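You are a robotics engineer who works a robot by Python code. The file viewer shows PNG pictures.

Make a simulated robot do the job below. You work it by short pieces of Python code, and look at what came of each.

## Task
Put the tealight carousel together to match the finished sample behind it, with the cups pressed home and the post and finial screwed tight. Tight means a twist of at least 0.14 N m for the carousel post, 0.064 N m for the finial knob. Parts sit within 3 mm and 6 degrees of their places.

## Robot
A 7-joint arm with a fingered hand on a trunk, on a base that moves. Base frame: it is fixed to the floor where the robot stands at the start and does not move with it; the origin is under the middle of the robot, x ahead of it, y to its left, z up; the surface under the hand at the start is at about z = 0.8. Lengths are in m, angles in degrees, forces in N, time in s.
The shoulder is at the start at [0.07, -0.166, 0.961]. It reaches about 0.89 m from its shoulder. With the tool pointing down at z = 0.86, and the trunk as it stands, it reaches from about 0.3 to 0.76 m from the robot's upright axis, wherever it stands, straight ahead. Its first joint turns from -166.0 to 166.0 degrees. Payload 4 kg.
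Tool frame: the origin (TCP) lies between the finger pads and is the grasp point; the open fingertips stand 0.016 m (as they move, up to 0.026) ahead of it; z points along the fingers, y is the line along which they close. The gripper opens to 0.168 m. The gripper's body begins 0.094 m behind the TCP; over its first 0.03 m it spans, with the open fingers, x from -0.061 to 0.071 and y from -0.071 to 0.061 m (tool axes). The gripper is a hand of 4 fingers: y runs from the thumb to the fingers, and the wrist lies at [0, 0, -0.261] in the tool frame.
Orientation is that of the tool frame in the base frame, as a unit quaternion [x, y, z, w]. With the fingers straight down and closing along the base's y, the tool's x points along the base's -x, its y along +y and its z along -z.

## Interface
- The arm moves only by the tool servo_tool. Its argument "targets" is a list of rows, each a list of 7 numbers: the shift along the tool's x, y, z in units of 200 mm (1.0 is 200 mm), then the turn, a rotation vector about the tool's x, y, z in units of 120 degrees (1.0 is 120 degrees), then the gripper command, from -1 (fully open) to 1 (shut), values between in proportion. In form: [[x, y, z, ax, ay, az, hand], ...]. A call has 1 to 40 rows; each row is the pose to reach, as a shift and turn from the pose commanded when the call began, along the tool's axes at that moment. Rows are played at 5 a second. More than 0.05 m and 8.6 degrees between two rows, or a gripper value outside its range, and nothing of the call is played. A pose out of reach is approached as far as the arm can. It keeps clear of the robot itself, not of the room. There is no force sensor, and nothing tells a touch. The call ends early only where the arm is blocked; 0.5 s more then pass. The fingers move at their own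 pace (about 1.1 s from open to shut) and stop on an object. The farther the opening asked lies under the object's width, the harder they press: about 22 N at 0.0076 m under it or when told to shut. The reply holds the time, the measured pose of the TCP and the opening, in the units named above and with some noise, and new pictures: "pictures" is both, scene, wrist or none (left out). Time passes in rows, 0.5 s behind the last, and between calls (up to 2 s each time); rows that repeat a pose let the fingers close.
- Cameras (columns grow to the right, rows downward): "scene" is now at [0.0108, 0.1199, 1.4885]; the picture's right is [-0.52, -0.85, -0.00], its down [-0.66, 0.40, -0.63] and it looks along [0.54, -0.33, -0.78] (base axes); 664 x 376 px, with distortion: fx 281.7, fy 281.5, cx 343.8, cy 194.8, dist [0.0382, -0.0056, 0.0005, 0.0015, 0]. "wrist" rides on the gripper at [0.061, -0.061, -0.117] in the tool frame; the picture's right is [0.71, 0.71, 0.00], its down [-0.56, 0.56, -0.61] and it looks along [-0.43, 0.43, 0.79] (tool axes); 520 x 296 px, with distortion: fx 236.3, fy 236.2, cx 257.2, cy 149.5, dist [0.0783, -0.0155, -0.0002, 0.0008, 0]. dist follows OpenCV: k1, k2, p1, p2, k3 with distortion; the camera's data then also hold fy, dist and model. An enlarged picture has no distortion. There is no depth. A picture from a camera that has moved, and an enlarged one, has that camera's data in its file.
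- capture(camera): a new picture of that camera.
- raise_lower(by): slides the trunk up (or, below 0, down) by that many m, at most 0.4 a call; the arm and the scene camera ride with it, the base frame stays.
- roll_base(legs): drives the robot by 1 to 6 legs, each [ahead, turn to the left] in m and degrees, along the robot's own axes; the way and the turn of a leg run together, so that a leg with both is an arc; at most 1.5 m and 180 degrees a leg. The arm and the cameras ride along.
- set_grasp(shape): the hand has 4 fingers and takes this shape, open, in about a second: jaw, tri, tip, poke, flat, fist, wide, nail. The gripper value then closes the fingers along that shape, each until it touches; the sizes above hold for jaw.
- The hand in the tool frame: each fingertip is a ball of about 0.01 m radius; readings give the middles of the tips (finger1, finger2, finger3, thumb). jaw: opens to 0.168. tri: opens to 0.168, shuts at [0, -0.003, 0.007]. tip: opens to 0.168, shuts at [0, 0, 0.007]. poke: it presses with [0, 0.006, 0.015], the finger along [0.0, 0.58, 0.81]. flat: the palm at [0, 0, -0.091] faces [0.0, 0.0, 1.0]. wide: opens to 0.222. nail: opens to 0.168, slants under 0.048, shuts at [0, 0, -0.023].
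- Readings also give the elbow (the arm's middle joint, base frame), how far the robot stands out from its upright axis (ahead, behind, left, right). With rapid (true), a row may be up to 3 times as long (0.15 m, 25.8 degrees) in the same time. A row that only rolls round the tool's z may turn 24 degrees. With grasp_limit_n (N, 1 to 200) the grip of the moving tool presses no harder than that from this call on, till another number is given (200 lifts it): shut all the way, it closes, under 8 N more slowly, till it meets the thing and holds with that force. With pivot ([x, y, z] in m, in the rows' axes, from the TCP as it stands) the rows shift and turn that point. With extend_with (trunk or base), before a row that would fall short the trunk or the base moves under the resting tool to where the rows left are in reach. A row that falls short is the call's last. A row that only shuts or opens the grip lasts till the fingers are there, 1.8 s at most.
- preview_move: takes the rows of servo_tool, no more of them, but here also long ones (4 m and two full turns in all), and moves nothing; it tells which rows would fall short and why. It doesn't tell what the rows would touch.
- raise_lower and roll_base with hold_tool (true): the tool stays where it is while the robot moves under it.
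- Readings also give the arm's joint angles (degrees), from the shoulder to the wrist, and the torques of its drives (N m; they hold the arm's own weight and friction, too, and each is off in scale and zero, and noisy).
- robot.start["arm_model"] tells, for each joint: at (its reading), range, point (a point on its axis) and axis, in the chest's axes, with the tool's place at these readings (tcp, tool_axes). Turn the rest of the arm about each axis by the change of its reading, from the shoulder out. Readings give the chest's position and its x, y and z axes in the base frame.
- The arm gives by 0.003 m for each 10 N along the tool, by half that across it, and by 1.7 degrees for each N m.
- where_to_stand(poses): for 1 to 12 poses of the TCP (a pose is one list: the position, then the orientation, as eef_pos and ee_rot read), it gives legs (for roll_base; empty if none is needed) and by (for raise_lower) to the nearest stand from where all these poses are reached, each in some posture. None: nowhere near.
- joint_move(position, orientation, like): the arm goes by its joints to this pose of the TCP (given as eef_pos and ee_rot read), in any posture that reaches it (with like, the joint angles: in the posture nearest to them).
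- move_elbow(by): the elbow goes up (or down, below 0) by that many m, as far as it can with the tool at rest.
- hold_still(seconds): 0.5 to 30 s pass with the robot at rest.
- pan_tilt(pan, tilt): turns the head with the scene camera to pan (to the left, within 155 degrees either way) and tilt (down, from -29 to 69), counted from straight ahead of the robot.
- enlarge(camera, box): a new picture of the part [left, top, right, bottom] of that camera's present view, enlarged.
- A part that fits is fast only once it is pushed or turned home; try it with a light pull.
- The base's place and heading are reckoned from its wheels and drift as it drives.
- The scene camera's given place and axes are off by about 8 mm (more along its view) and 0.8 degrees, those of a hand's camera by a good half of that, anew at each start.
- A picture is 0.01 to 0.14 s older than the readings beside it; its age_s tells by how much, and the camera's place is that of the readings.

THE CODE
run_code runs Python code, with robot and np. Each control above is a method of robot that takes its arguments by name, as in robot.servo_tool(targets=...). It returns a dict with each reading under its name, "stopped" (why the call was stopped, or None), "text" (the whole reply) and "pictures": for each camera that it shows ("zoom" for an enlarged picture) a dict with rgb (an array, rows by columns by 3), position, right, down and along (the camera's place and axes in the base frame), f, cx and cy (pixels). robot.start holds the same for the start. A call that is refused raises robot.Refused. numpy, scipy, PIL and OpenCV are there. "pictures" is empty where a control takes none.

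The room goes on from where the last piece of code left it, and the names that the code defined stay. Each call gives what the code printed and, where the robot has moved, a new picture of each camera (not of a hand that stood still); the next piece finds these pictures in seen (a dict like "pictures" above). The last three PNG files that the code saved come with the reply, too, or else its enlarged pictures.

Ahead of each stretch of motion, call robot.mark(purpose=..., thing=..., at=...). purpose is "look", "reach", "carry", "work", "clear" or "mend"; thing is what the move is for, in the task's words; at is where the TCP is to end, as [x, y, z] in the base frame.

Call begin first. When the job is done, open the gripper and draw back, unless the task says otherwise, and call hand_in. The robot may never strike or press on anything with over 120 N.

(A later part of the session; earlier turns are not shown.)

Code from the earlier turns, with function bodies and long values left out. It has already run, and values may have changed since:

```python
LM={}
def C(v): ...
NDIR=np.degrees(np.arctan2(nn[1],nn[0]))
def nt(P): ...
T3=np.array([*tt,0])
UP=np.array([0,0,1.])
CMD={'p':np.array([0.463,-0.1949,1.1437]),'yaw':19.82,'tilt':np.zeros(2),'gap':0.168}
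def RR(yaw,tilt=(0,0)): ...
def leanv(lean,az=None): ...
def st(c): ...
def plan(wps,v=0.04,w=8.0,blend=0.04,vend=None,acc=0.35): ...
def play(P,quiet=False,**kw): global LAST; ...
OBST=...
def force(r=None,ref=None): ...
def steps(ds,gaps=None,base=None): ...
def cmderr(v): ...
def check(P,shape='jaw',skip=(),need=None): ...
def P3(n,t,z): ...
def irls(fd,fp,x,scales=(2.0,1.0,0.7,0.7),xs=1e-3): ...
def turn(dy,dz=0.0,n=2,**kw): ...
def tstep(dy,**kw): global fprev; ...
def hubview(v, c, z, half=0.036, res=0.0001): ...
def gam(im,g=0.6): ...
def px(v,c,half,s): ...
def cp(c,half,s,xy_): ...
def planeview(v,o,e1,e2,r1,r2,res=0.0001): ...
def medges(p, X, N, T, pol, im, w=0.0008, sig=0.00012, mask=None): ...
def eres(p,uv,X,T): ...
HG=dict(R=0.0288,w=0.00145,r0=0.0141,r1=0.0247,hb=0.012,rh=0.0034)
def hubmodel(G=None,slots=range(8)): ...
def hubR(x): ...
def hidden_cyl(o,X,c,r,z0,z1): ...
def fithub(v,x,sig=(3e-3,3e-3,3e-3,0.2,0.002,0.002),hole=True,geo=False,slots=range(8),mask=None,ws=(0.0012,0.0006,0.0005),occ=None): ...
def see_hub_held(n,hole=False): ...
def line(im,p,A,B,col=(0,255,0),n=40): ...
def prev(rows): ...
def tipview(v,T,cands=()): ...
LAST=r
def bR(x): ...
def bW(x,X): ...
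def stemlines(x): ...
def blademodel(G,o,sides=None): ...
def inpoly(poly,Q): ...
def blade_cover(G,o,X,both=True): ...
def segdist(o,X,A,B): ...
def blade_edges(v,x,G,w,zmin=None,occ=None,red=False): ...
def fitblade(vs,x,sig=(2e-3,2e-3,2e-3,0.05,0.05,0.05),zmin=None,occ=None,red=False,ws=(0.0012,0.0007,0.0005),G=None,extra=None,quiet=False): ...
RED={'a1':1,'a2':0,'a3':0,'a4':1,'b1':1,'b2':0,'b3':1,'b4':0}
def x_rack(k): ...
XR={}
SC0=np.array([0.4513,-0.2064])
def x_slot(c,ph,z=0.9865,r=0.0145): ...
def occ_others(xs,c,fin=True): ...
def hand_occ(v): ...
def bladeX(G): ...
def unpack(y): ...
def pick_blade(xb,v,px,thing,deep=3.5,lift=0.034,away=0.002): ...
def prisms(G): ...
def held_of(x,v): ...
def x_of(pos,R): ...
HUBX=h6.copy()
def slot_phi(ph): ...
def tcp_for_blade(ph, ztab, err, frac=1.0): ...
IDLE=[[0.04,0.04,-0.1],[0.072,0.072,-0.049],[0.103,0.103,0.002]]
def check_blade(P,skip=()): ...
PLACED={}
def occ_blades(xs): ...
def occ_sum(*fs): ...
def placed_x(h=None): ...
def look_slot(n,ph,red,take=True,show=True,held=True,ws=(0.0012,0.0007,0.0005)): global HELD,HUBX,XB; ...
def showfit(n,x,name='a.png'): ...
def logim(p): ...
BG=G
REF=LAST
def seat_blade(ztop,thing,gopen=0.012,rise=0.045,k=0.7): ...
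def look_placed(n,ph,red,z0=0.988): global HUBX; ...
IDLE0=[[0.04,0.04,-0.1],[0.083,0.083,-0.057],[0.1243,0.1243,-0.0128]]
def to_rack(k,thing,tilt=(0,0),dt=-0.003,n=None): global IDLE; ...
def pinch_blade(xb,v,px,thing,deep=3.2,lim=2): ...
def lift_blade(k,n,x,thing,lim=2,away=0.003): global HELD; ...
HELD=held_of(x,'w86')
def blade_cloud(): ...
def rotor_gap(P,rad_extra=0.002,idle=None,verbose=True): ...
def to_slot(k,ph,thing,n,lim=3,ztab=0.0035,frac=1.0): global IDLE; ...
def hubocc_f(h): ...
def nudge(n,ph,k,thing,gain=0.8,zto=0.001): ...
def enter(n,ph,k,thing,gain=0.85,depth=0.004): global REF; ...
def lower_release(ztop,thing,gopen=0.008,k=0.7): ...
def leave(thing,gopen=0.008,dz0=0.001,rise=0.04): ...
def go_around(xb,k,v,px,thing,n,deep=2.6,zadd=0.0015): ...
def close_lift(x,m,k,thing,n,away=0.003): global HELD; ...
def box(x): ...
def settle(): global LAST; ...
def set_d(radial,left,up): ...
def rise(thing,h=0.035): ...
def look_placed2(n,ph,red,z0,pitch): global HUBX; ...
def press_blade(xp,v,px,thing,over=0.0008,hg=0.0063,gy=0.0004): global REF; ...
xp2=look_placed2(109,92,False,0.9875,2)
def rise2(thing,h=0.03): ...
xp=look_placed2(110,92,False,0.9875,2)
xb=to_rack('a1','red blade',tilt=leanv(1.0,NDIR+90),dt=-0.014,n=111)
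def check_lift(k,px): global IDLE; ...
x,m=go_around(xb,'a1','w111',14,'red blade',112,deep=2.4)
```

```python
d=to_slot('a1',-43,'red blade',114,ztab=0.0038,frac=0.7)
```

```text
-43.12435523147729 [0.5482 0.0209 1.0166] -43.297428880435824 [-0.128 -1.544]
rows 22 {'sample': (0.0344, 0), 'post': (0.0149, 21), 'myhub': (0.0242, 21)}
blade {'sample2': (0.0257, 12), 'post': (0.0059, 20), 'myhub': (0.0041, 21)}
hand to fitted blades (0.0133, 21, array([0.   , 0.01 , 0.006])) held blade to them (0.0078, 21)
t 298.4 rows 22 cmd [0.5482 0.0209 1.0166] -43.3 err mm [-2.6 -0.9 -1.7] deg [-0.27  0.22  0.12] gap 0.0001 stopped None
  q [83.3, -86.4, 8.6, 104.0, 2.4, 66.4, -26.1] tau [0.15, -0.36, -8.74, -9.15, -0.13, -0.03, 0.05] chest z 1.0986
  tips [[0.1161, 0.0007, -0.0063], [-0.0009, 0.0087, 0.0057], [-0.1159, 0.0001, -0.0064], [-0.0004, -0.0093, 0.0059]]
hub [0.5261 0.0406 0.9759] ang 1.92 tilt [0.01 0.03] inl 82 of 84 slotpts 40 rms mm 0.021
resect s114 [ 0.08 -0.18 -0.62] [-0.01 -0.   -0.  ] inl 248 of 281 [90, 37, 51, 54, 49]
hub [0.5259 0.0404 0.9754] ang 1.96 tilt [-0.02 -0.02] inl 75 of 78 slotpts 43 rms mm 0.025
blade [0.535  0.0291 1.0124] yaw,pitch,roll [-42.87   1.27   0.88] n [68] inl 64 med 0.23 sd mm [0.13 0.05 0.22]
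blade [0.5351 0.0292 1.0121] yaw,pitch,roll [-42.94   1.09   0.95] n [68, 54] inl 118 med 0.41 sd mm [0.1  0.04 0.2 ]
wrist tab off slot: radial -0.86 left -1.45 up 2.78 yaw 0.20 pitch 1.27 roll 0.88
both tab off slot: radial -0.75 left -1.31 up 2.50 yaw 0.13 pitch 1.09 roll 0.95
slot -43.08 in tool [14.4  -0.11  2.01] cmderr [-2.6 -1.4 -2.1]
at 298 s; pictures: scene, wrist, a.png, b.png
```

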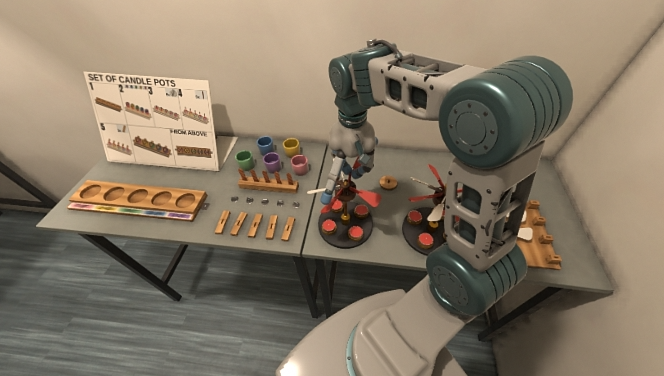

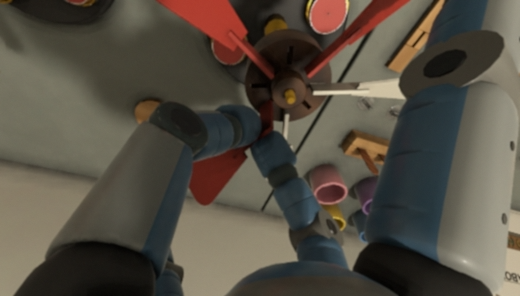

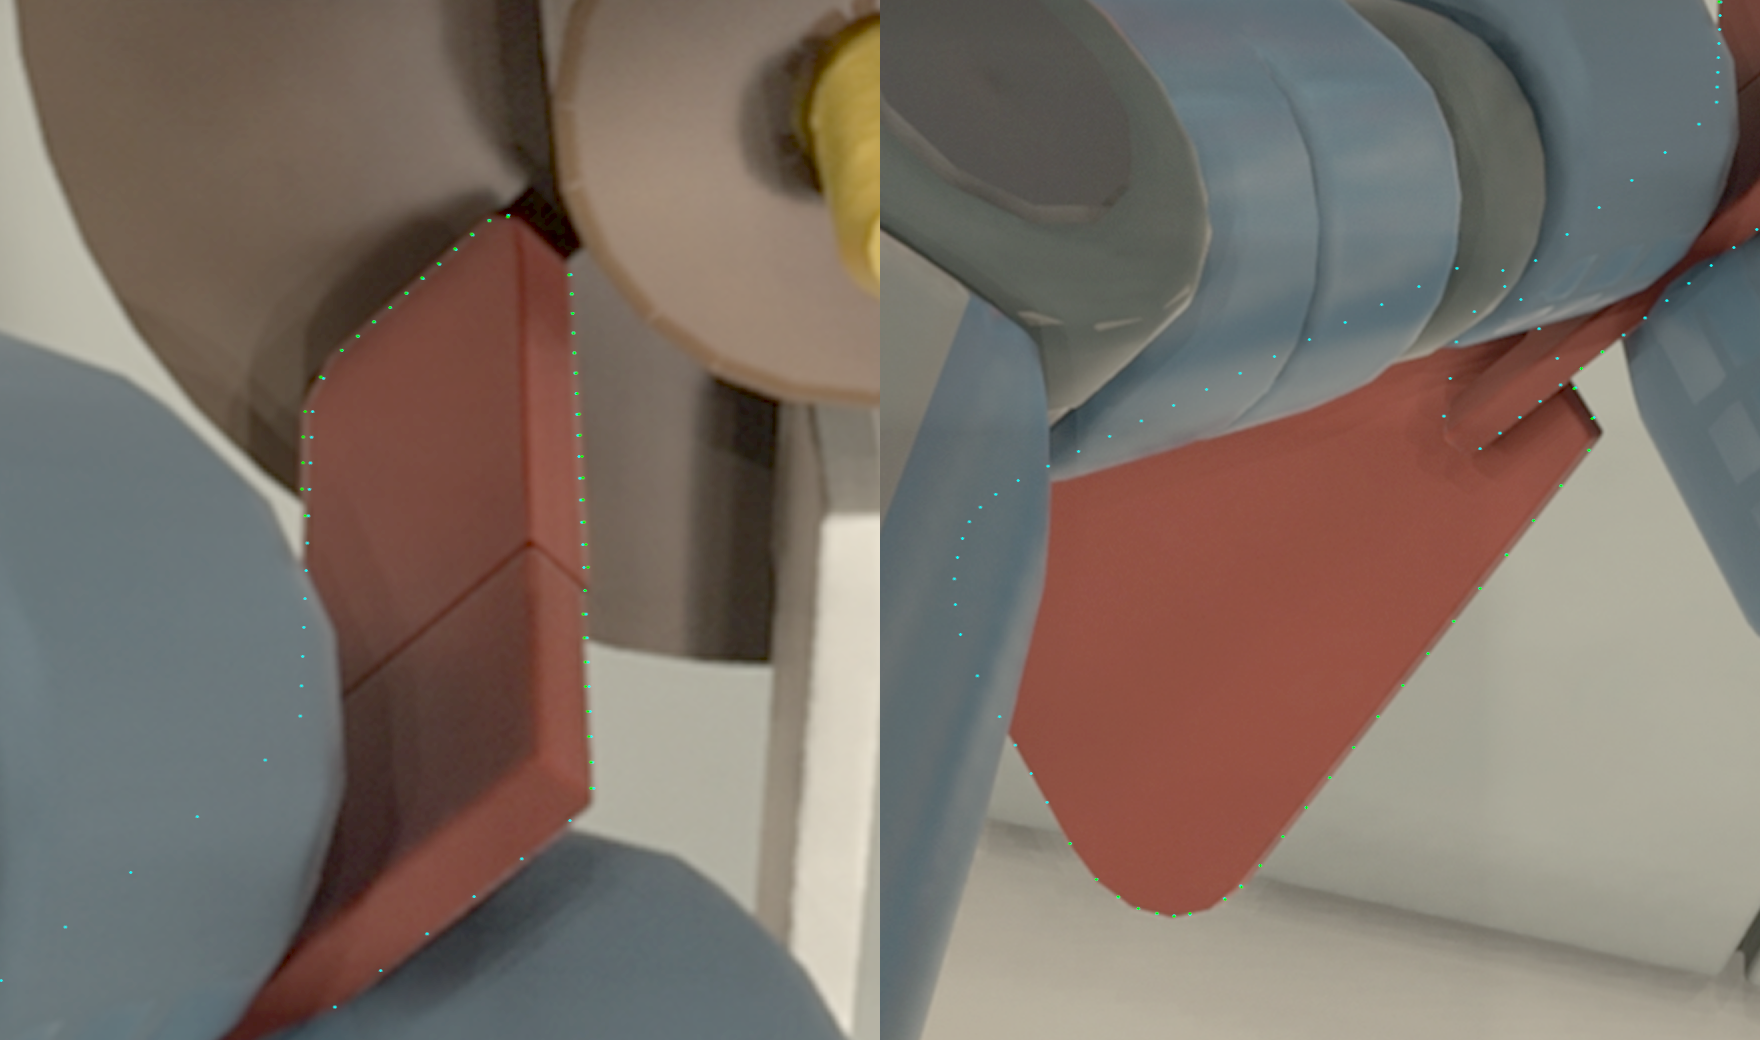

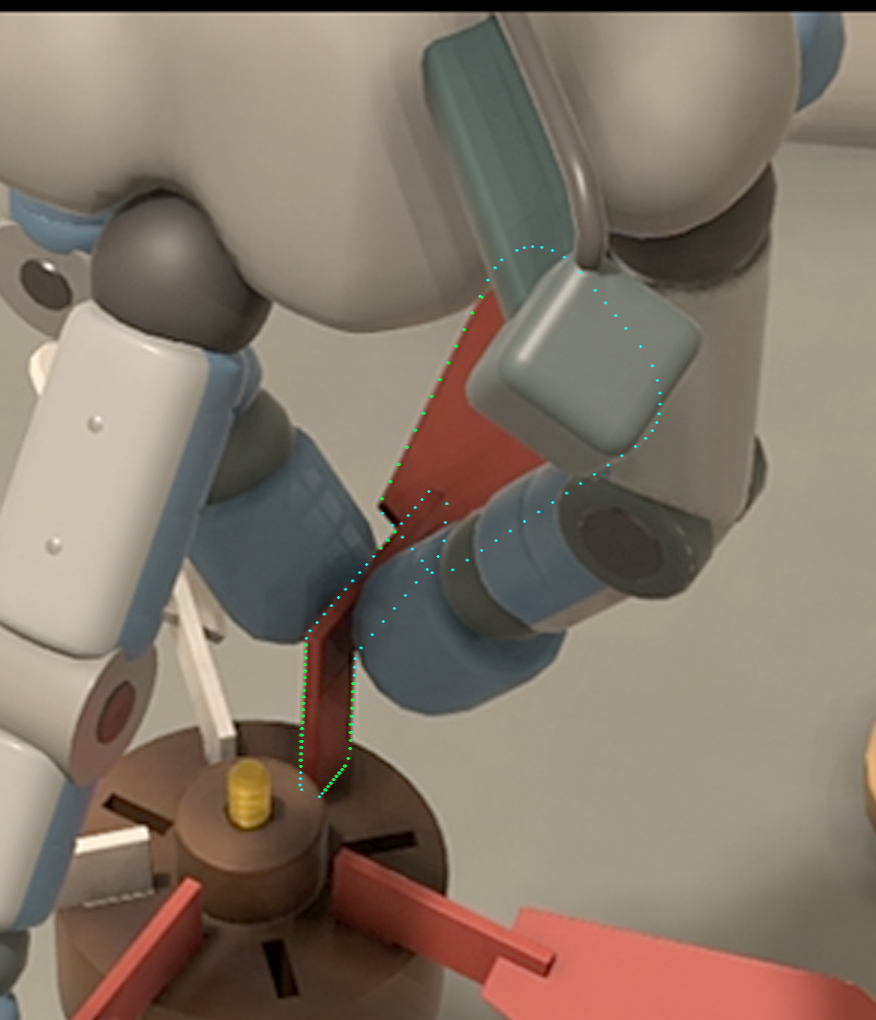

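```python
BG.update(xi=0.0,ht=1.27,tab=10.2)
def prisms(G):
    D,tb,c,cz,xi=G['D'],G['tab'],G['ch'],G['cz'],G['xi']; ex_,ez_=np.array([1.,0,0]),np.array([0,0,1.])
    stem=(np.array([[0,0],[0,-G['H']],[G['L'],-G['H']],[G['L'],0]],float),np.zeros(3),ex_,ez_,G['h'])
    tab=(np.array([[xi,-G['H']],[xi,-D+cz],[xi+c,-D],[tb-c,-D],[tb,-D+cz],[tb,-G['H']]],float),np.zeros(3),ex_,ez_,G['ht'])
    hs=[[G['u'+k],G['w'+k]] for k in'01abcde']; a=np.radians(G['al'])
    vane=(np.array([[u,-w] for u,w in hs]+hs[::-1],float),np.array([0,0,G['zv']]),ex_,np.array([0,np.cos(a),np.sin(a)]),G['hv'])
    return [stem,vane,tab]
NS=[[8,12,3,18],[14,2,2,2,2,1,4,1,2,2,2,2,14,6],[15,1,10,1,12,0]]
IDX=[(j,i,u) for j in range(3) for i in range(len(NS[j])) for u in (np.arange(NS[j][i])+0.5)/max(1,NS[j][i])]
IJ=np.array([a[0] for a in IDX]); II=np.array([a[1] for a in IDX]); IU=np.array([a[2] for a in IDX])
def bladeX(G):
    X=np.zeros((len(IDX),3));T=X.copy();E3=X.copy()
    for j,(poly,c,e1,e2,h) in enumerate(prisms(G)):
        m=IJ==j; a=poly[II[m]]; b=np.roll(poly,-1,0)[II[m]]; q=a+(b-a)*IU[m,None]; d=(b-a)/np.linalg.norm(b-a,axis=1)[:,None]
        X[m]=c+np.outer(q[:,0],e1)+np.outer(q[:,1],e2); T[m]=np.outer(d[:,0],e1)+np.outer(d[:,1],e2); E3[m]=np.cross(e1,e2)*h
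    return X,T,E3
CV={81:([0.5154,0.0302,1.0134],[-131.3,0.7,0.25],1),88:([0.5146,0.0508,1.0101],[137.48,0.13,1.87],1),89:([0.5155,0.0504,1.011],[137.0,0.1,1.6],1),99:([0.5408,0.0411,1.0136],[1.88,0.6,0.6],0),105:([0.5261,0.0547,1.0122],[91.39,1.6,0],0),106:([0.5251,0.0559,1.0122],[91.48,1.56,0.1],0),114:(XB[:3],np.degrees(XB[3:]),1)}
FR2=['D','tab','xi','ch','cz','ht']; G0=dict(BG); ns=list(CV); oc=hubocc_f(HUBX)
y=np.concatenate([np.zeros(len(FR2))]+[[*CV[n][0],*np.radians(CV[n][1])] for n in ns]+[[0]])
def shifted(n,s):
    # s: bias of the hub's distance in the wrist views
    p=dict(C('w%d'%n)); u=HUBX[:3]-p['position']; p['position']=p['position']+s*u/np.linalg.norm(u); return p
for w in(0.0008,0.0006,0.0005):
    G=dict(G0,**{k:G0[k]+y[i]*1e3 for i,k in enumerate(FR2)})
    E=[(j,n,blade_edges(c+str(n),y[len(FR2)+6*j:][:6],G,0.0008 if c=='s' else w,None,oc,CV[n][2])) for j,n in enumerate(ns) for c in'ws']
    def fd(y):
        G=dict(G0,**{k:G0[k]+y[i]*1e3 for i,k in enumerate(FR2)}); X,T,E3=bladeX(G); out=[]
        for j,n,e in E:
            x=y[len(FR2)+6*j:][:6]; R=bR(x); ok=e['ok']; p=shifted(n,y[-1]) if e['v'][0]=='w' else e['p']
            out.append(eres(p,e['uv'],R.apply((X+E3*e['S'][:,None])[ok]*1e-3)+x[:3],R.apply(T[ok]))/e['sd'])
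        return np.concatenate(out)
    y=irls(fd,lambda y:np.concatenate([y[:len(FR2)]/[2e-3,5e-4,3e-4,5e-4,1e-3,2e-4],[y[-1]/1e-3]]),y,scales=(2,1,0.8))
    r=fd(y); print(len(r),np.median(np.abs(r)).round(2),(np.abs(r)<2).mean().round(2),{k:round(G0[k]+y[i]*1e3,2) for i,k in enumerate(FR2)},'s',y[-1]*1e3)
print('sd',(np.sqrt(np.diag(np.linalg.inv(irls.J.T@irls.J)))*1e3).round(2)[[0,1,2,3,4,5,-1]])
for j,n in enumerate(ns): print(n,y[len(FR2)+6*j:][:3].round(5),np.degrees(y[len(FR2)+6*j+3:][:3]).round(2))
YC=y.copy()
```

```text
740 0.27 0.98 {'D': np.float64(34.53), 'tab': np.float64(10.28), 'xi': np.float64(-0.17), 'ch': np.float64(1.28), 'cz': np.float64(1.81), 'ht': np.float64(1.29)} s -0.33197320021492505
741 0.24 0.98 {'D': np.float64(34.56), 'tab': np.float64(10.27), 'xi': np.float64(-0.16), 'ch': np.float64(1.06), 'cz': np.float64(2.35), 'ht': np.float64(1.3)} s -0.3279813567238126
738 0.26 0.98 {'D': np.float64(34.53), 'tab': np.float64(10.25), 'xi': np.float64(-0.16), 'ch': np.float64(1.19), 'cz': np.float64(1.85), 'ht': np.float64(1.3)} s -0.31325486909828776
sd [0.15 0.1  0.06 0.43 0.51 0.05 0.1 ]
81 [0.5154 0.0299 1.0131] [-131.47    0.41    1.  ]
88 [0.5144 0.051  1.0102] [137.52   0.13   1.94]
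89 [0.5153 0.0506 1.0112] [137.04   0.1    1.72]
99 [0.541  0.0411 1.0136] [1.85 0.35 0.4 ]
105 [0.5261 0.055  1.0122] [91.44  1.64  0.19]
106 [0.5251 0.0562 1.0123] [91.51  1.61  0.23]
114 [0.5353 0.0291 1.0119] [-43.     0.88   1.11]
at 298 s; pictures: none, as the robot has not moved
```

```python
BG.update({k:float(G0[k]+YC[i]*1e3) for i,k in enumerate(FR2)}); HG.update({k:v*1.0018 for k,v in HG.items()})
d=look_slot(114,-43,True,take=False,show=False)
d=nudge(115,-43,'a1','red blade',gain=0.8,zto=0.0018)
```

```text
hub [0.526  0.0404 0.975 ] ang 1.92 tilt [0.01 0.03] inl 82 of 84 slotpts 40 rms mm 0.018
resect s114 [ 0.08 -0.18 -0.62] [-0.01 -0.   -0.  ] inl 248 of 281 [90, 37, 51, 54, 49]
hub [0.5259 0.0404 0.9754] ang 1.96 tilt [0.07 0.1 ] inl 74 of 77 slotpts 44 rms mm 0.03
blade [0.5354 0.0291 1.012 ] yaw,pitch,roll [-43.     0.96   1.  ] n [66] inl 66 med 0.17 sd mm [0.12 0.05 0.23]
blade [0.5353 0.0291 1.0119] yaw,pitch,roll [-43.     0.9    1.07] n [66, 53] inl 118 med 0.22 sd mm [0.09 0.04 0.19]
wrist tab off slot: radial -0.44 left -1.14 up 2.06 yaw 0.08 pitch 0.96 roll 1.00
both tab off slot: radial -0.41 left -1.10 up 1.99 yaw 0.08 pitch 0.90 roll 1.07
slot -43.08 in tool [14.12  0.14  2.52] cmderr [-2.7 -1.5 -1.8]
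t 299.2 rows 2 cmd [0.549  0.0213 1.0164] -43.3 err mm [-2.3 -1.5 -1. ] deg [-0.17  0.18  0.12] gap 0.0001 stopped None
  q [83.1, -86.2, 8.7, 103.8, 2.3, 66.4, -26.0] tau [-0.11, 0.2, -8.36, -9.49, 0.05, -0.05, 0.0] chest z 1.0986
  tips [[0.1161, 0.0007, -0.0063], [-0.0009, 0.0087, 0.0057], [-0.1159, 0.0001, -0.0064], [-0.0004, -0.0093, 0.0059]]
hub [0.5262 0.0408 0.9755] ang 1.92 tilt [ 0.08 -0.01] inl 85 of 85 slotpts 38 rms mm 0.018
resect s115 [ 0.17 -0.23 -0.72] [-0.01  0.    0.  ] inl 245 of 276 [87, 37, 51, 54, 47]
hub [0.5259 0.0404 0.9754] ang 1.92 tilt [0.03 0.09] inl 72 of 76 slotpts 44 rms mm 0.032
blade [0.5365 0.0298 1.0122] yaw,pitch,roll [-43.03   0.93   1.05] n [66] inl 66 med 0.2 sd mm [0.12 0.05 0.24]
blade [0.5366 0.0298 1.012 ] yaw,pitch,roll [-43.07   0.84   1.09] n [66, 54] inl 120 med 0.25 sd mm [0.09 0.04 0.19]
wrist tab off slot: radial -0.02 left 0.19 up 2.25 yaw 0.05 pitch 0.93 roll 1.05
both tab off slot: radial 0.06 left 0.28 up 2.08 yaw 0.02 pitch 0.84 roll 1.09
slot -43.08 in tool [14.1   0.21  2.66] cmderr [-2.4 -1.2 -1.4]
at 299 s; pictures: scene, wrist, a.png, b.png
```

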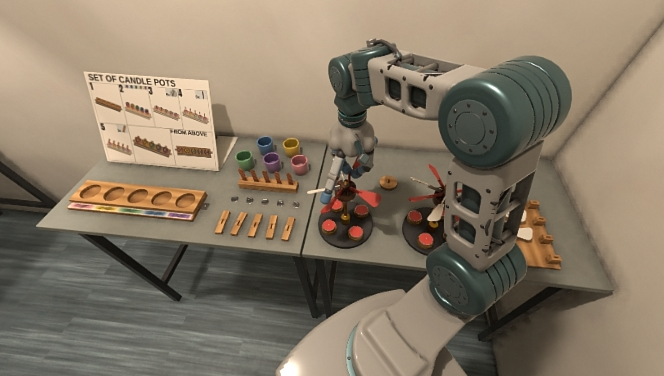

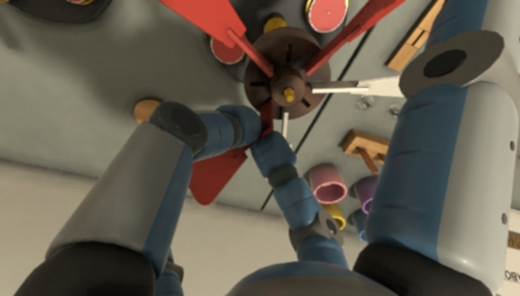

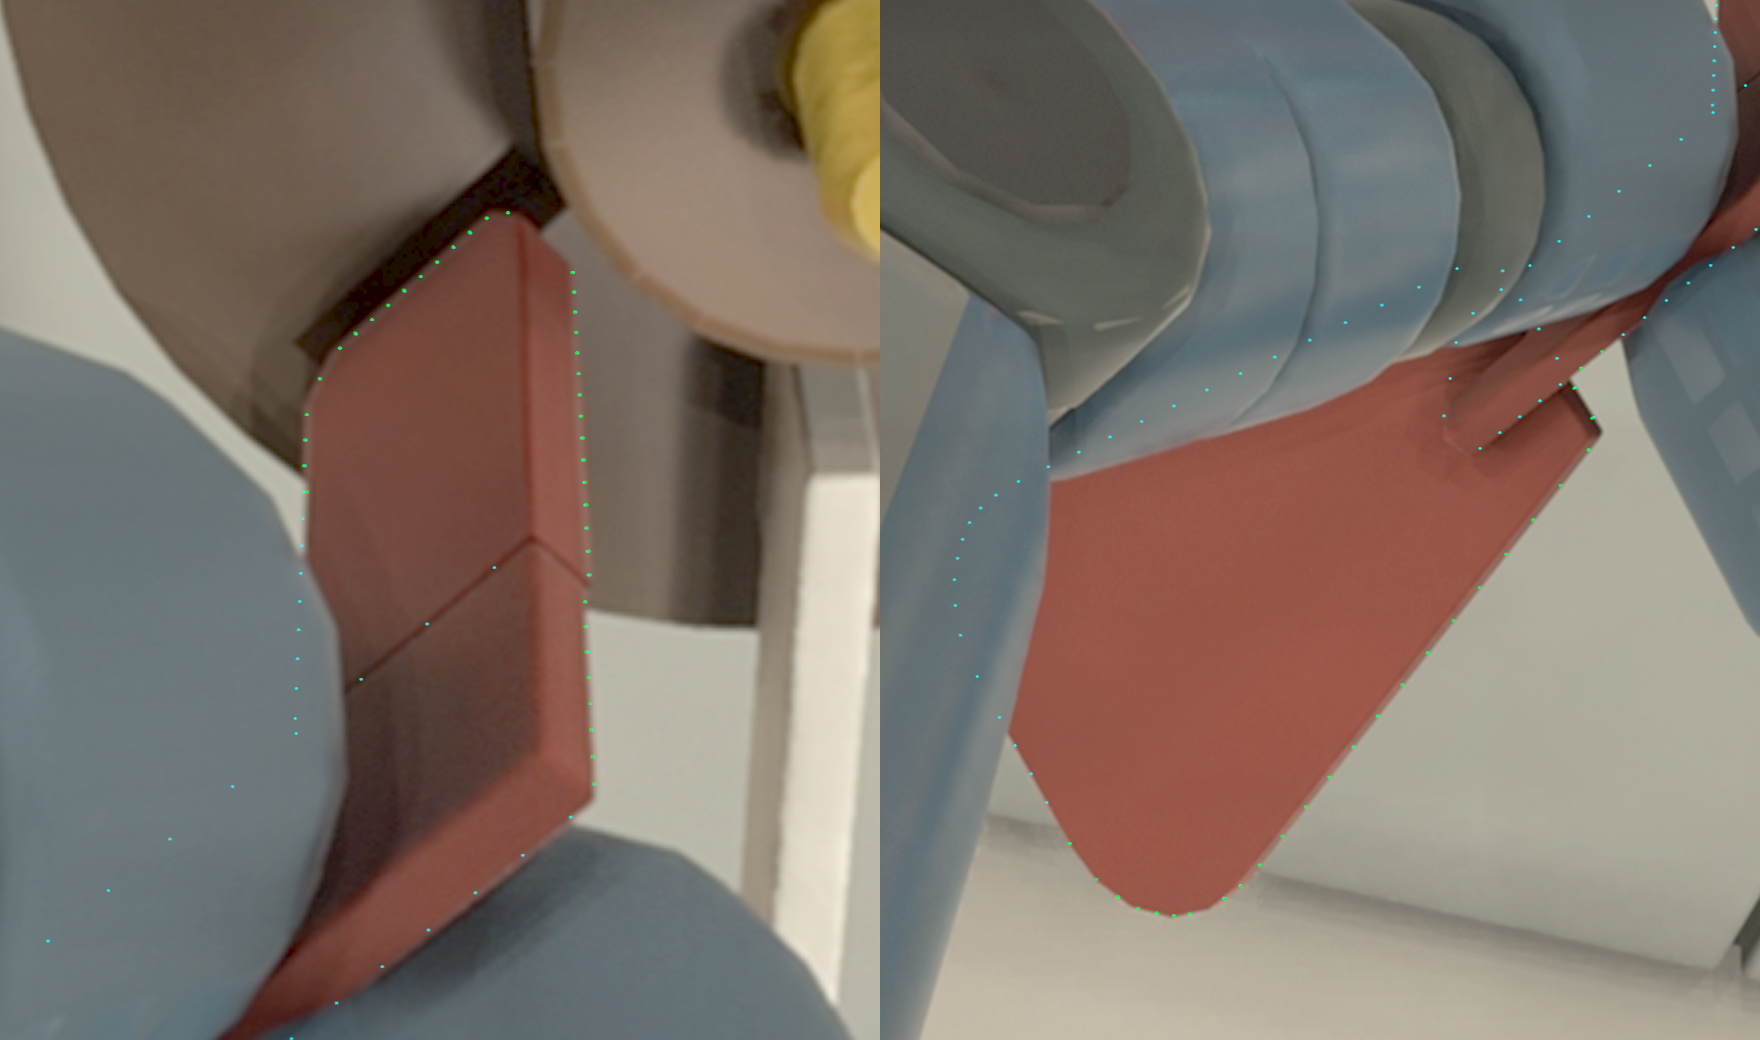

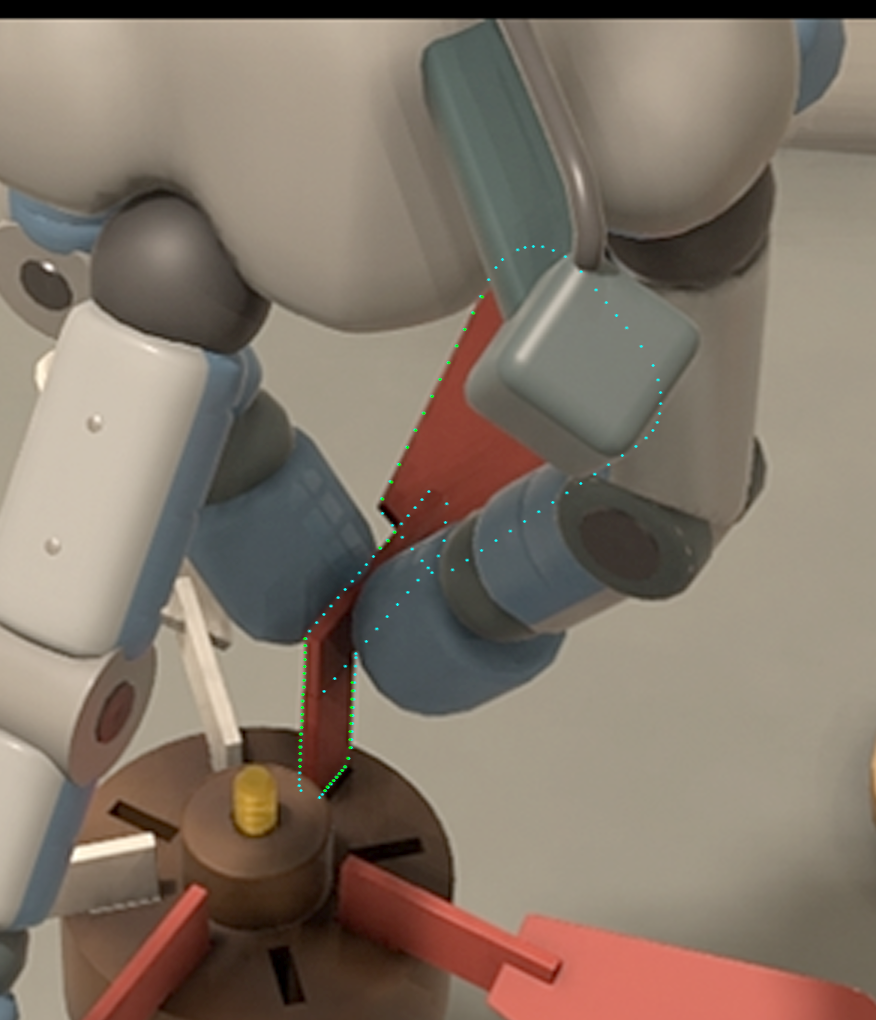

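```python
def finish_blade(n,ph,k,thing,zrel=None,px=10):
    global IDLE
    z_in=HELD[0][2]
    enter(n,ph,k,thing)
    depth=HUBX[2]-bW(XB,[5,0,-BG['D']])[2]; print('depth mm',round(depth*1e3,1),'slip in the pinch mm',round((HELD[0][2]-z_in)*1e3,2))
    assert depth>0.0025 and abs(HELD[0][2]-z_in)<0.001
    zrel=zrel or 0.9876+0.007+(0.0066-HELD[0][2])
    IDLE=[[0.04,0.04,-0.1],[0.078,0.078,-0.053],[0.113,0.113,-0.004]]
    print('release at',round(zrel,4)); rotor_gap(steps([zrel-XB[2]],[0.007]))
    lower_release(zrel,thing,gopen=0.007)
    xp=look_placed2(n+1,ph,RED[k],zrel-0.0005,7)
    if xp[2]-HUBX[2]>0.0128:
        assert 0.012<xp[2]-HUBX[2]<0.026
        press_blade(xp,'w%d'%(n+1),px,thing)
        xp=look_placed2(n+2,ph,RED[k],0.9875,2); showfit(n+2,xp)
    else: showfit(n+1,xp)
    return xp
xp=finish_blade(116,-43,'a1','red blade')
```

```text
t 300.1 rows 3 cmd [0.5488 0.0211 1.0103] -43.3 err mm [-0.7 -0.5 -1.1] deg [-0.27  0.22  0.12] gap 0.0001 stopped None
  q [83.2, -86.3, 9.2, 104.4, 2.2, 65.3, -25.9] tau [0.5, -0.16, -8.43, -9.07, -0.09, -0.04, 0.02] chest z 1.0986
  tips [[0.1161, 0.0007, -0.0063], [-0.0009, 0.0087, 0.0057], [-0.1159, 0.0001, -0.0064], [-0.0004, -0.0093, 0.0059]]
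force [ 1.2  0.5 -0.4]
hub [0.5262 0.0412 0.9755] ang 1.97 tilt [ 0.09 -0.06] inl 79 of 82 slotpts 37 rms mm 0.019
resect s116 [ 0.11 -0.28 -0.71] [-0.01  0.    0.  ] inl 241 of 277 [86, 37, 51, 55, 48]
hub [0.5259 0.0404 0.9754] ang 1.98 tilt [0.08 0.01] inl 71 of 74 slotpts 44 rms mm 0.041
blade [0.5366 0.0297 1.0065] yaw,pitch,roll [-42.92   1.24   0.84] n [49] inl 49 med 0.19 sd mm [0.38 0.07 0.56]
blade [0.5368 0.0297 1.0061] yaw,pitch,roll [-42.97   1.09   1.14] n [49, 38] inl 86 med 0.24 sd mm [0.13 0.04 0.23]
wrist tab off slot: radial -0.11 left 0.02 up -3.53 yaw 0.10 pitch 1.24 roll 0.84
both tab off slot: radial 0.12 left 0.35 up -3.89 yaw 0.05 pitch 1.09 roll 1.14
slot -43.03 in tool [14.09  0.19  2.57] cmderr [-2.  -1.2 -1.3]
depth mm 3.9 slip in the pinch mm -0.09
release at 0.9986
hand to fitted blades (0.0008, 0, array([0.   , 0.013, 0.006])) held blade to them (9, 0)
t 301.8 rows 4 cmd [0.5486 0.021  1.0028] -43.3 err mm [ 0.2 -1.4 -0.1] deg [-0.17  0.18  0.12] gap 0.0073 stopped None
  q [83.3, -86.3, 9.6, 105.2, 2.1, 64.0, -25.9] tau [-0.39, 0.1, -8.6, -9.61, -0.01, 0.05, 0.02] chest z 1.0986
  tips [[0.1225, -0.0001, -0.0114], [-0.0002, 0.0134, 0.0058], [-0.1219, 0.0, -0.011], [-0.0001, -0.0128, 0.0072]]
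resect s117 [ 0.16 -0.27 -0.68] [-0.01  0.    0.  ] inl 242 of 278 [86, 37, 52, 54, 49]
hub [0.5269 0.0408 0.9756] ang 1.93 tilt [ 0.07 -0.04] inl 82 of 85 slotpts 43 rms mm 0.02
hub [0.5259 0.0404 0.9754] ang 1.97 tilt [0.16 0.03] inl 71 of 78 slotpts 46 rms mm 0.041
inliers 96 stem top over hub top mm 23.44 r 16.26 yaw off 0.15 pitch,roll [4.03 1.02] in tool [13.26  0.19  3.3 ]
up [-2.6  2.1  9.1] down [-3.7  3.5 -2.9]
t 304.2 rows 7 cmd [0.5449 0.0245 0.9999] -43.3 err mm [-1.8 -0.7  0.4] deg [-0.17  0.18  0.12] gap 0.0 stopped None
  q [83.0, -86.8, 9.2, 106.2, 2.1, 63.5, -25.1] tau [0.21, -0.21, -8.02, -8.33, -0.05, -0.06, 0.03] chest z 1.0986
  tips [[0.1202, 0.0001, -0.0087], [-0.0004, 0.0054, 0.0053], [-0.1197, -0.0001, -0.0088], [0.0004, -0.0044, 0.0066]]
force [1.3 0.6 1.8]
resect s118 [ 0.24 -0.25 -0.7 ] [-0.  0. -0.] inl 241 of 274 [85, 36, 52, 52, 49]
hub [0.5255 0.0415 0.9756] ang 2.41 tilt [0.42 0.38] inl 82 of 84 slotpts 42 rms mm 0.025
hub [0.5259 0.0403 0.9754] ang 2.43 tilt [0.4  0.47] inl 62 of 65 slotpts 40 rms mm 0.043
inliers 38 stem top over hub top mm 12.03 r 14.54 yaw off 0.19 pitch,roll [ 0.83 -0.71] in tool [10.25  0.56 12.83]
at 304 s; pictures: scene, wrist, a.png, b.png
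```

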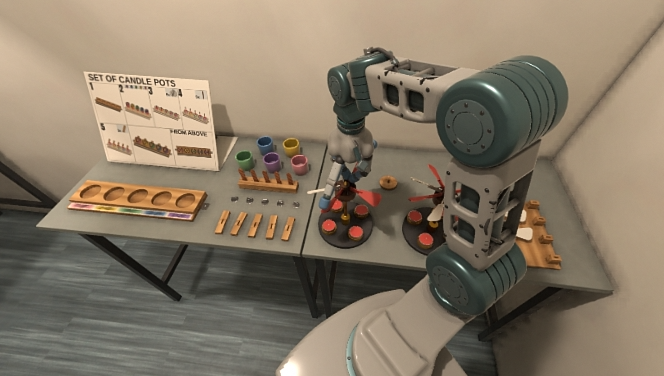

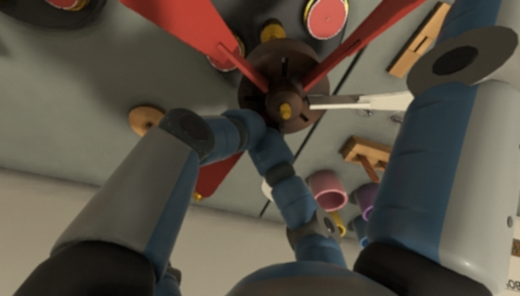

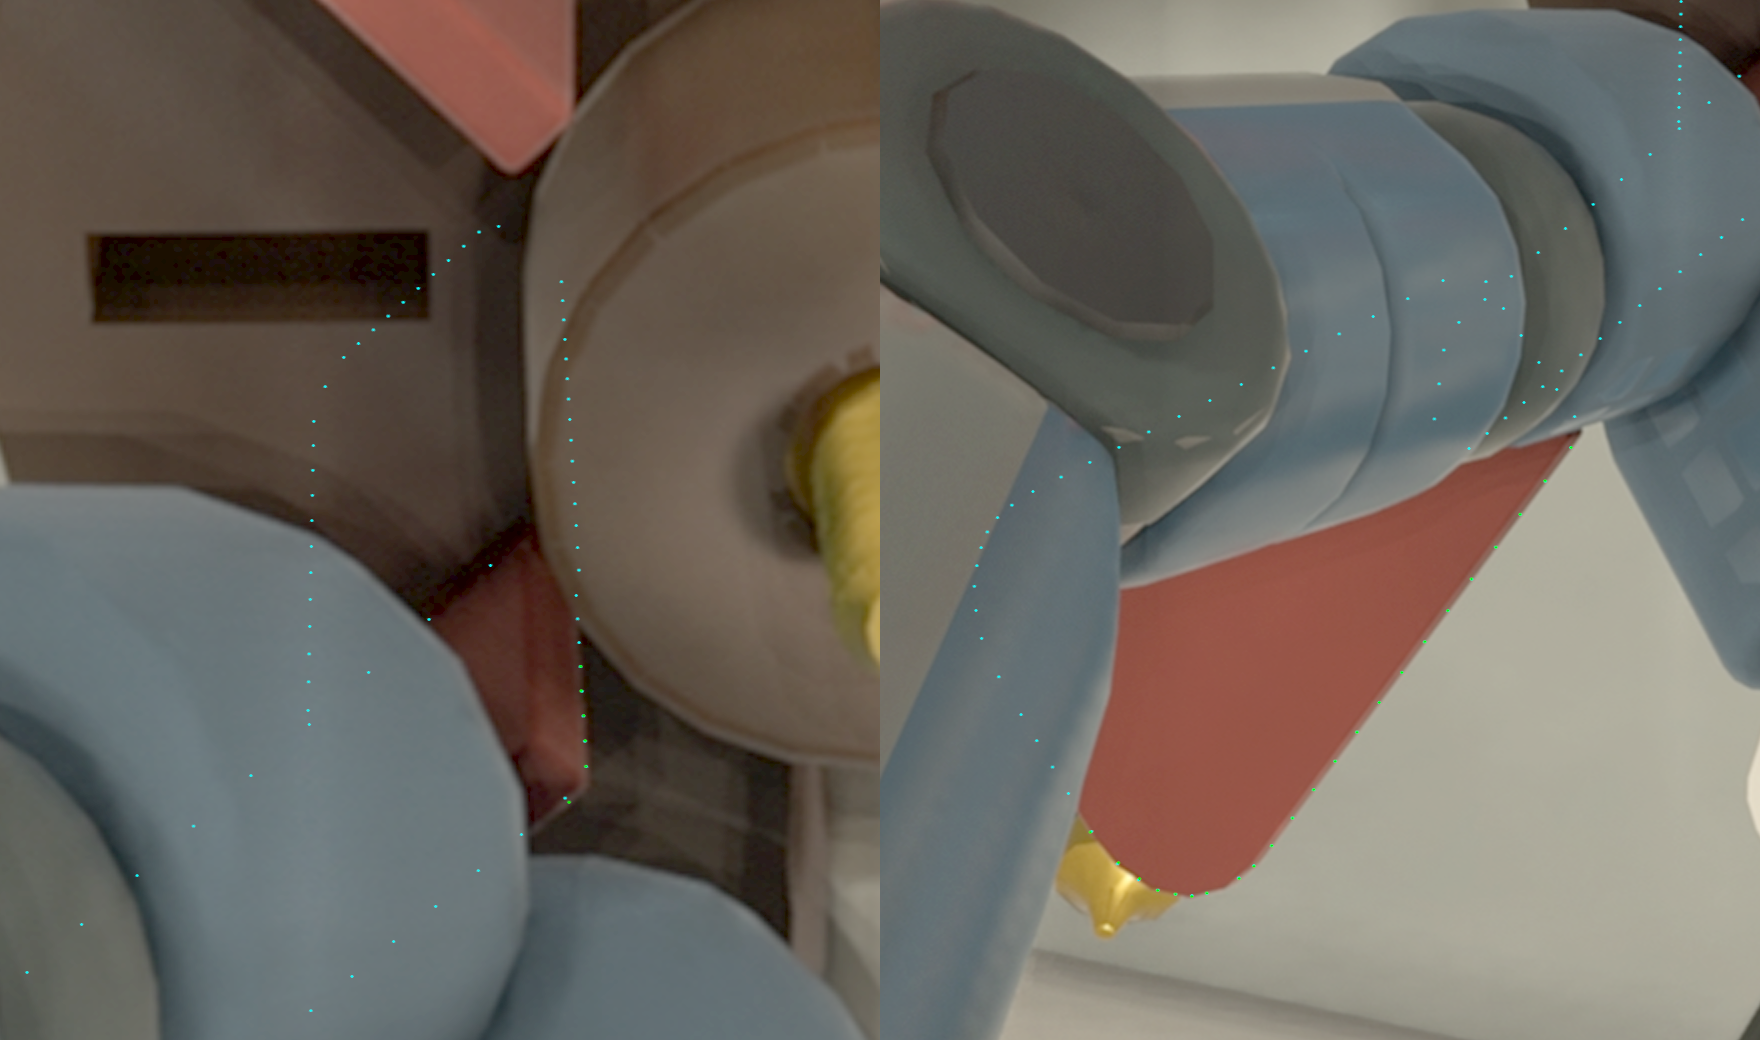

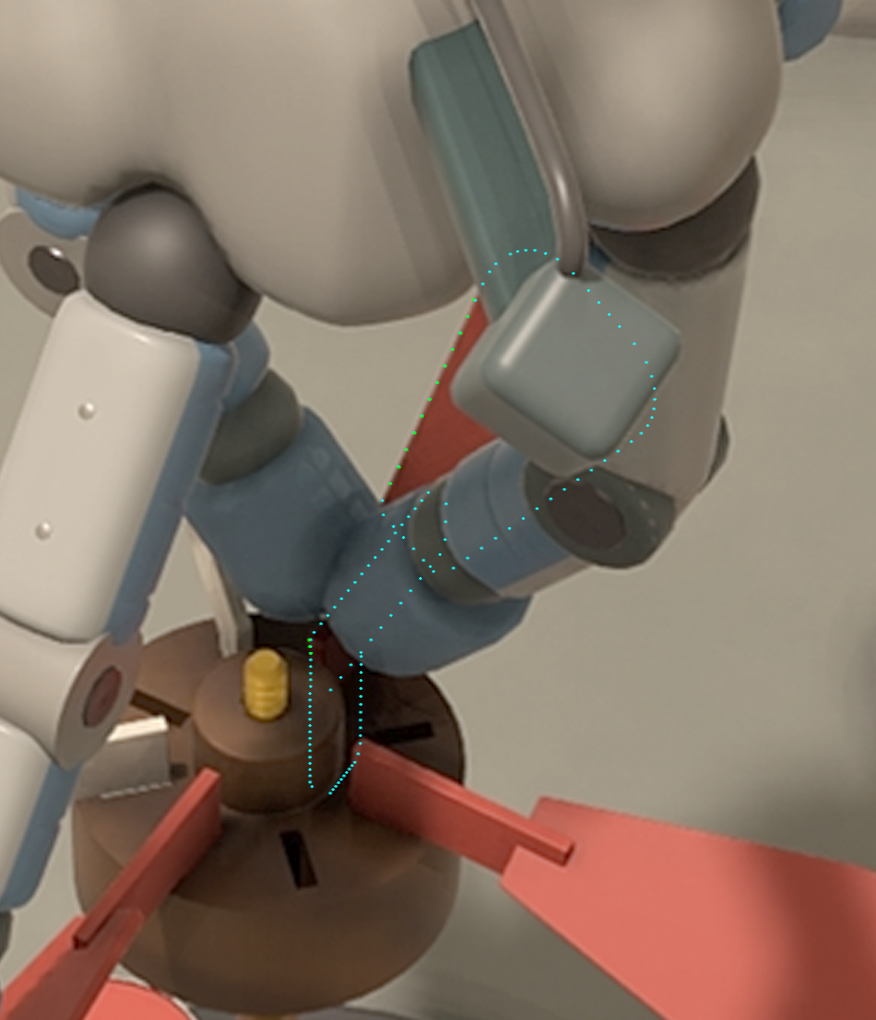

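```python
def fetch(k,thing,n,px=14):
    xb=to_rack(k,thing,tilt=leanv(1.0,NDIR+90),dt=-0.014,n=n)
    assert len(fitblade.E[0]['uv'])>40 and np.linalg.norm(xb[:3]-XR[k][:3])<0.004
    x,m=go_around(xb,k,'w%d'%n,px,thing,n+1,deep=2.2)
    assert np.linalg.norm(m)<0.004 and len(fitblade.E[0]['uv'])>40
    xh=close_lift(x,m,k,thing,n+2,away=-0.002)
    assert abs(HELD[0][2]-0.0037)<0.002 and abs(HELD[0][0]-px*1e-3)<0.002 and len(fitblade.E[0]['uv'])>40
PLACED[-41.5]=('a1',0.001)
rise2('red blade')
xp=look_placed2(119,-43,True,0.9875,2)
fetch('a2','white blade',120)
```

```text
resect s119 [ 0.06 -0.16 -0.59] [-0.01  0.    0.  ] inl 244 of 275 [86, 36, 51, 54, 48]
hub [0.5262 0.0413 0.9757] ang 2.4 tilt [0.13 0.06] inl 91 of 91 slotpts 39 rms mm 0.016
hub [0.5256 0.0404 0.9754] ang 2.39 tilt [0.   0.08] inl 78 of 81 slotpts 46 rms mm 0.035
inliers 28 stem top over hub top mm 12.67 r 15.05 yaw off 0.11 pitch,roll [ 2.11 -0.23] in tool [ 9.88  0.15 40.68]
rows 18 {'sample': (0.0175, 16), 'sample2': (0.0278, 6), 'post': (0.0263, 0), 'myrotor': (0.0179, 0)}
t 309.4 rows 18 cmd [ 0.3921 -0.3944  0.875 ] -108.1 err mm [-0.4 -1.1  0.8] deg [-0.34  0.05  0.25] gap 0.0207 stopped None
  q [115.9, -50.8, 27.2, 107.8, -0.9, 45.2, -26.6] tau [0.24, 0.23, -10.8, -7.77, -0.15, 0.14, -0.04] chest z 1.0971
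  tips [[0.1238, 0.0001, -0.0134], [-0.0004, 0.0207, 0.007], [-0.1237, 0.0003, -0.0132], [-0.0005, -0.0204, 0.0067]]
blade [ 0.3942 -0.3814  0.8447] yaw,pitch,roll [-107.89    1.8    -0.26] n [56] inl 56 med 0.14 sd mm [0.13 0.17 0.42]
off the scene fit [-1.3  0.7  0.7] cmderr [-0.9 -1.   0.4]
t 310.7 rows 4 cmd [ 0.3899 -0.3935  0.8499] -108.1 err mm [-2.3 -1.1  0.4] deg [-0.18  0.02  0.09] gap 0.0116 stopped None
  q [118.5, -53.9, 31.5, 107.3, -0.9, 41.6, -26.3] tau [0.08, 0.08, -11.37, -7.13, -0.05, 0.04, 0.0] chest z 1.0974
  tips [[0.1238, 0.0001, -0.0134], [-0.0003, 0.0159, 0.0068], [-0.1237, 0.0003, -0.0132], [-0.0004, -0.0152, 0.008]]
blade [ 0.3942 -0.3809  0.8456] yaw,pitch,roll [-107.96    1.95   -0.93] n [61] inl 61 med 0.25 sd mm [0.14 0.16 0.34]
in tool [14.64  1.45  4.84] to go (n,t,z) [ 0.6  0.7 -0.8] wall gap 123.1
t 313.6 rows 5 cmd [ 0.3899 -0.395   0.8837] -108.1 err mm [-2.6 -1.1  1.6] deg [-0.18  0.02  0.09] gap 0.0 stopped None
  q [117.9, -52.9, 26.7, 106.7, -1.1, 46.9, -26.5] tau [-0.32, 0.23, -10.51, -8.31, 0.01, 0.18, 0.01] chest z 1.0974
  tips [[0.1142, -0.0005, -0.0046], [0.0001, 0.0091, 0.0074], [-0.1141, -0.0003, -0.0045], [0.0005, -0.0094, 0.0069]]
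blade [ 0.3918 -0.383   0.8812] yaw,pitch,roll [-107.95    2.59    2.1 ] n [63] inl 63 med 0.16 sd mm [0.09 0.09 0.21]
in tool [13.37 -0.31  3.48]
at 314 s; pictures: scene, wrist, a.png
```

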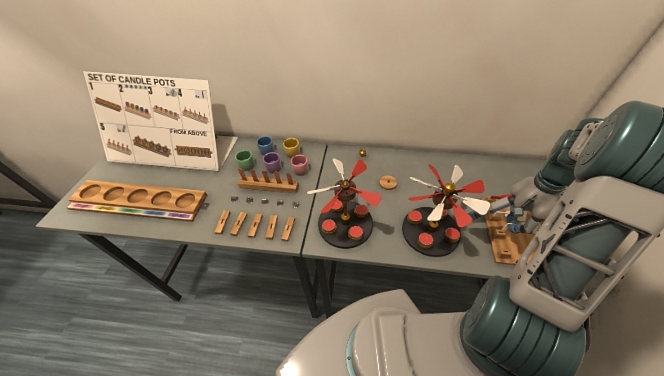

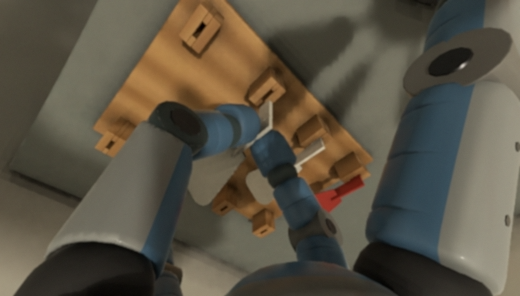

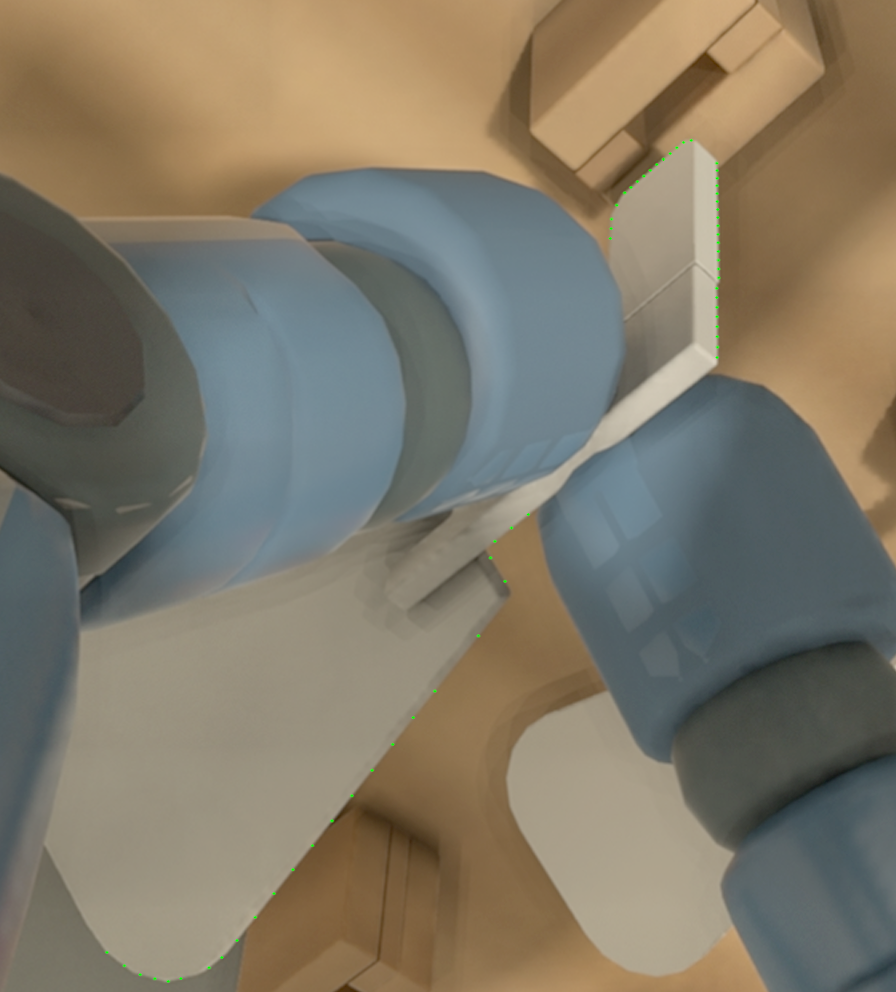

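```python
ERRB=np.array([-0.0011,-0.0008,-0.0012])
d=to_slot('a2',-88,'white blade',123,ztab=0.003,frac=0.8)
```

```text
-87.59865249813782 [0.5281 0.0133 1.0179] -87.54604579948291 [-1.4938  1.6197]
rows 21 {'sample': (0.0223, 0), 'post': (0.0138, 20), 'myhub': (0.0253, 20)}
blade {'sample2': (0.0222, 12), 'post': (0.0046, 20), 'myhub': (0.004, 20)}
hand to fitted blades (0.0133, 20, array([0.   , 0.01 , 0.006])) held blade to them (0.0073, 20)
t 318.1 rows 21 cmd [0.5281 0.0133 1.0179] -87.5 err mm [ 0.1 -0.7 -0.7] deg [-0.09  0.21 -0.02] gap 0.0 stopped None
  q [75.4, -78.1, 2.6, 110.6, 2.3, 69.1, 18.0] tau [0.28, 0.09, -7.38, -9.15, -0.12, 0.08, 0.04] chest z 1.0974
  tips [[0.1128, 0.0, -0.0036], [-0.0009, 0.009, 0.0058], [-0.1141, -0.0003, -0.0045], [0.0005, -0.0094, 0.0069]]
hub [0.5261 0.0404 0.9754] ang 2.35 tilt [ 0.16 -0.  ] inl 82 of 83 slotpts 36 rms mm 0.016
resect s123 [ 0.06 -0.24 -0.69] [-0.  0. -0.] inl 242 of 280 [89, 36, 52, 55, 48]
hub [0.5256 0.0404 0.9754] ang 2.34 tilt [-0.03  0.14] inl 71 of 71 slotpts 33 rms mm 0.032
blade [0.5258 0.0263 1.0138] yaw,pitch,roll [-87.83   1.03  -0.4 ] n [55] inl 53 med 0.19 sd mm [0.12 0.07 0.23]
blade [0.5257 0.0264 1.0139] yaw,pitch,roll [-87.75   1.05  -0.36] n [55, 70] inl 122 med 0.37 sd mm [0.08 0.04 0.13]
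wrist tab off slot: radial -0.98 left -0.71 up 3.86 yaw -0.18 pitch 1.03 roll -0.40
both tab off slot: radial -1.07 left -0.77 up 3.94 yaw -0.10 pitch 1.05 roll -0.36
slot -87.65 in tool [13.22 -0.    3.34] cmderr [-1.7 -0.  -0.3]
at 318 s; pictures: scene, wrist, a.png, b.png
```

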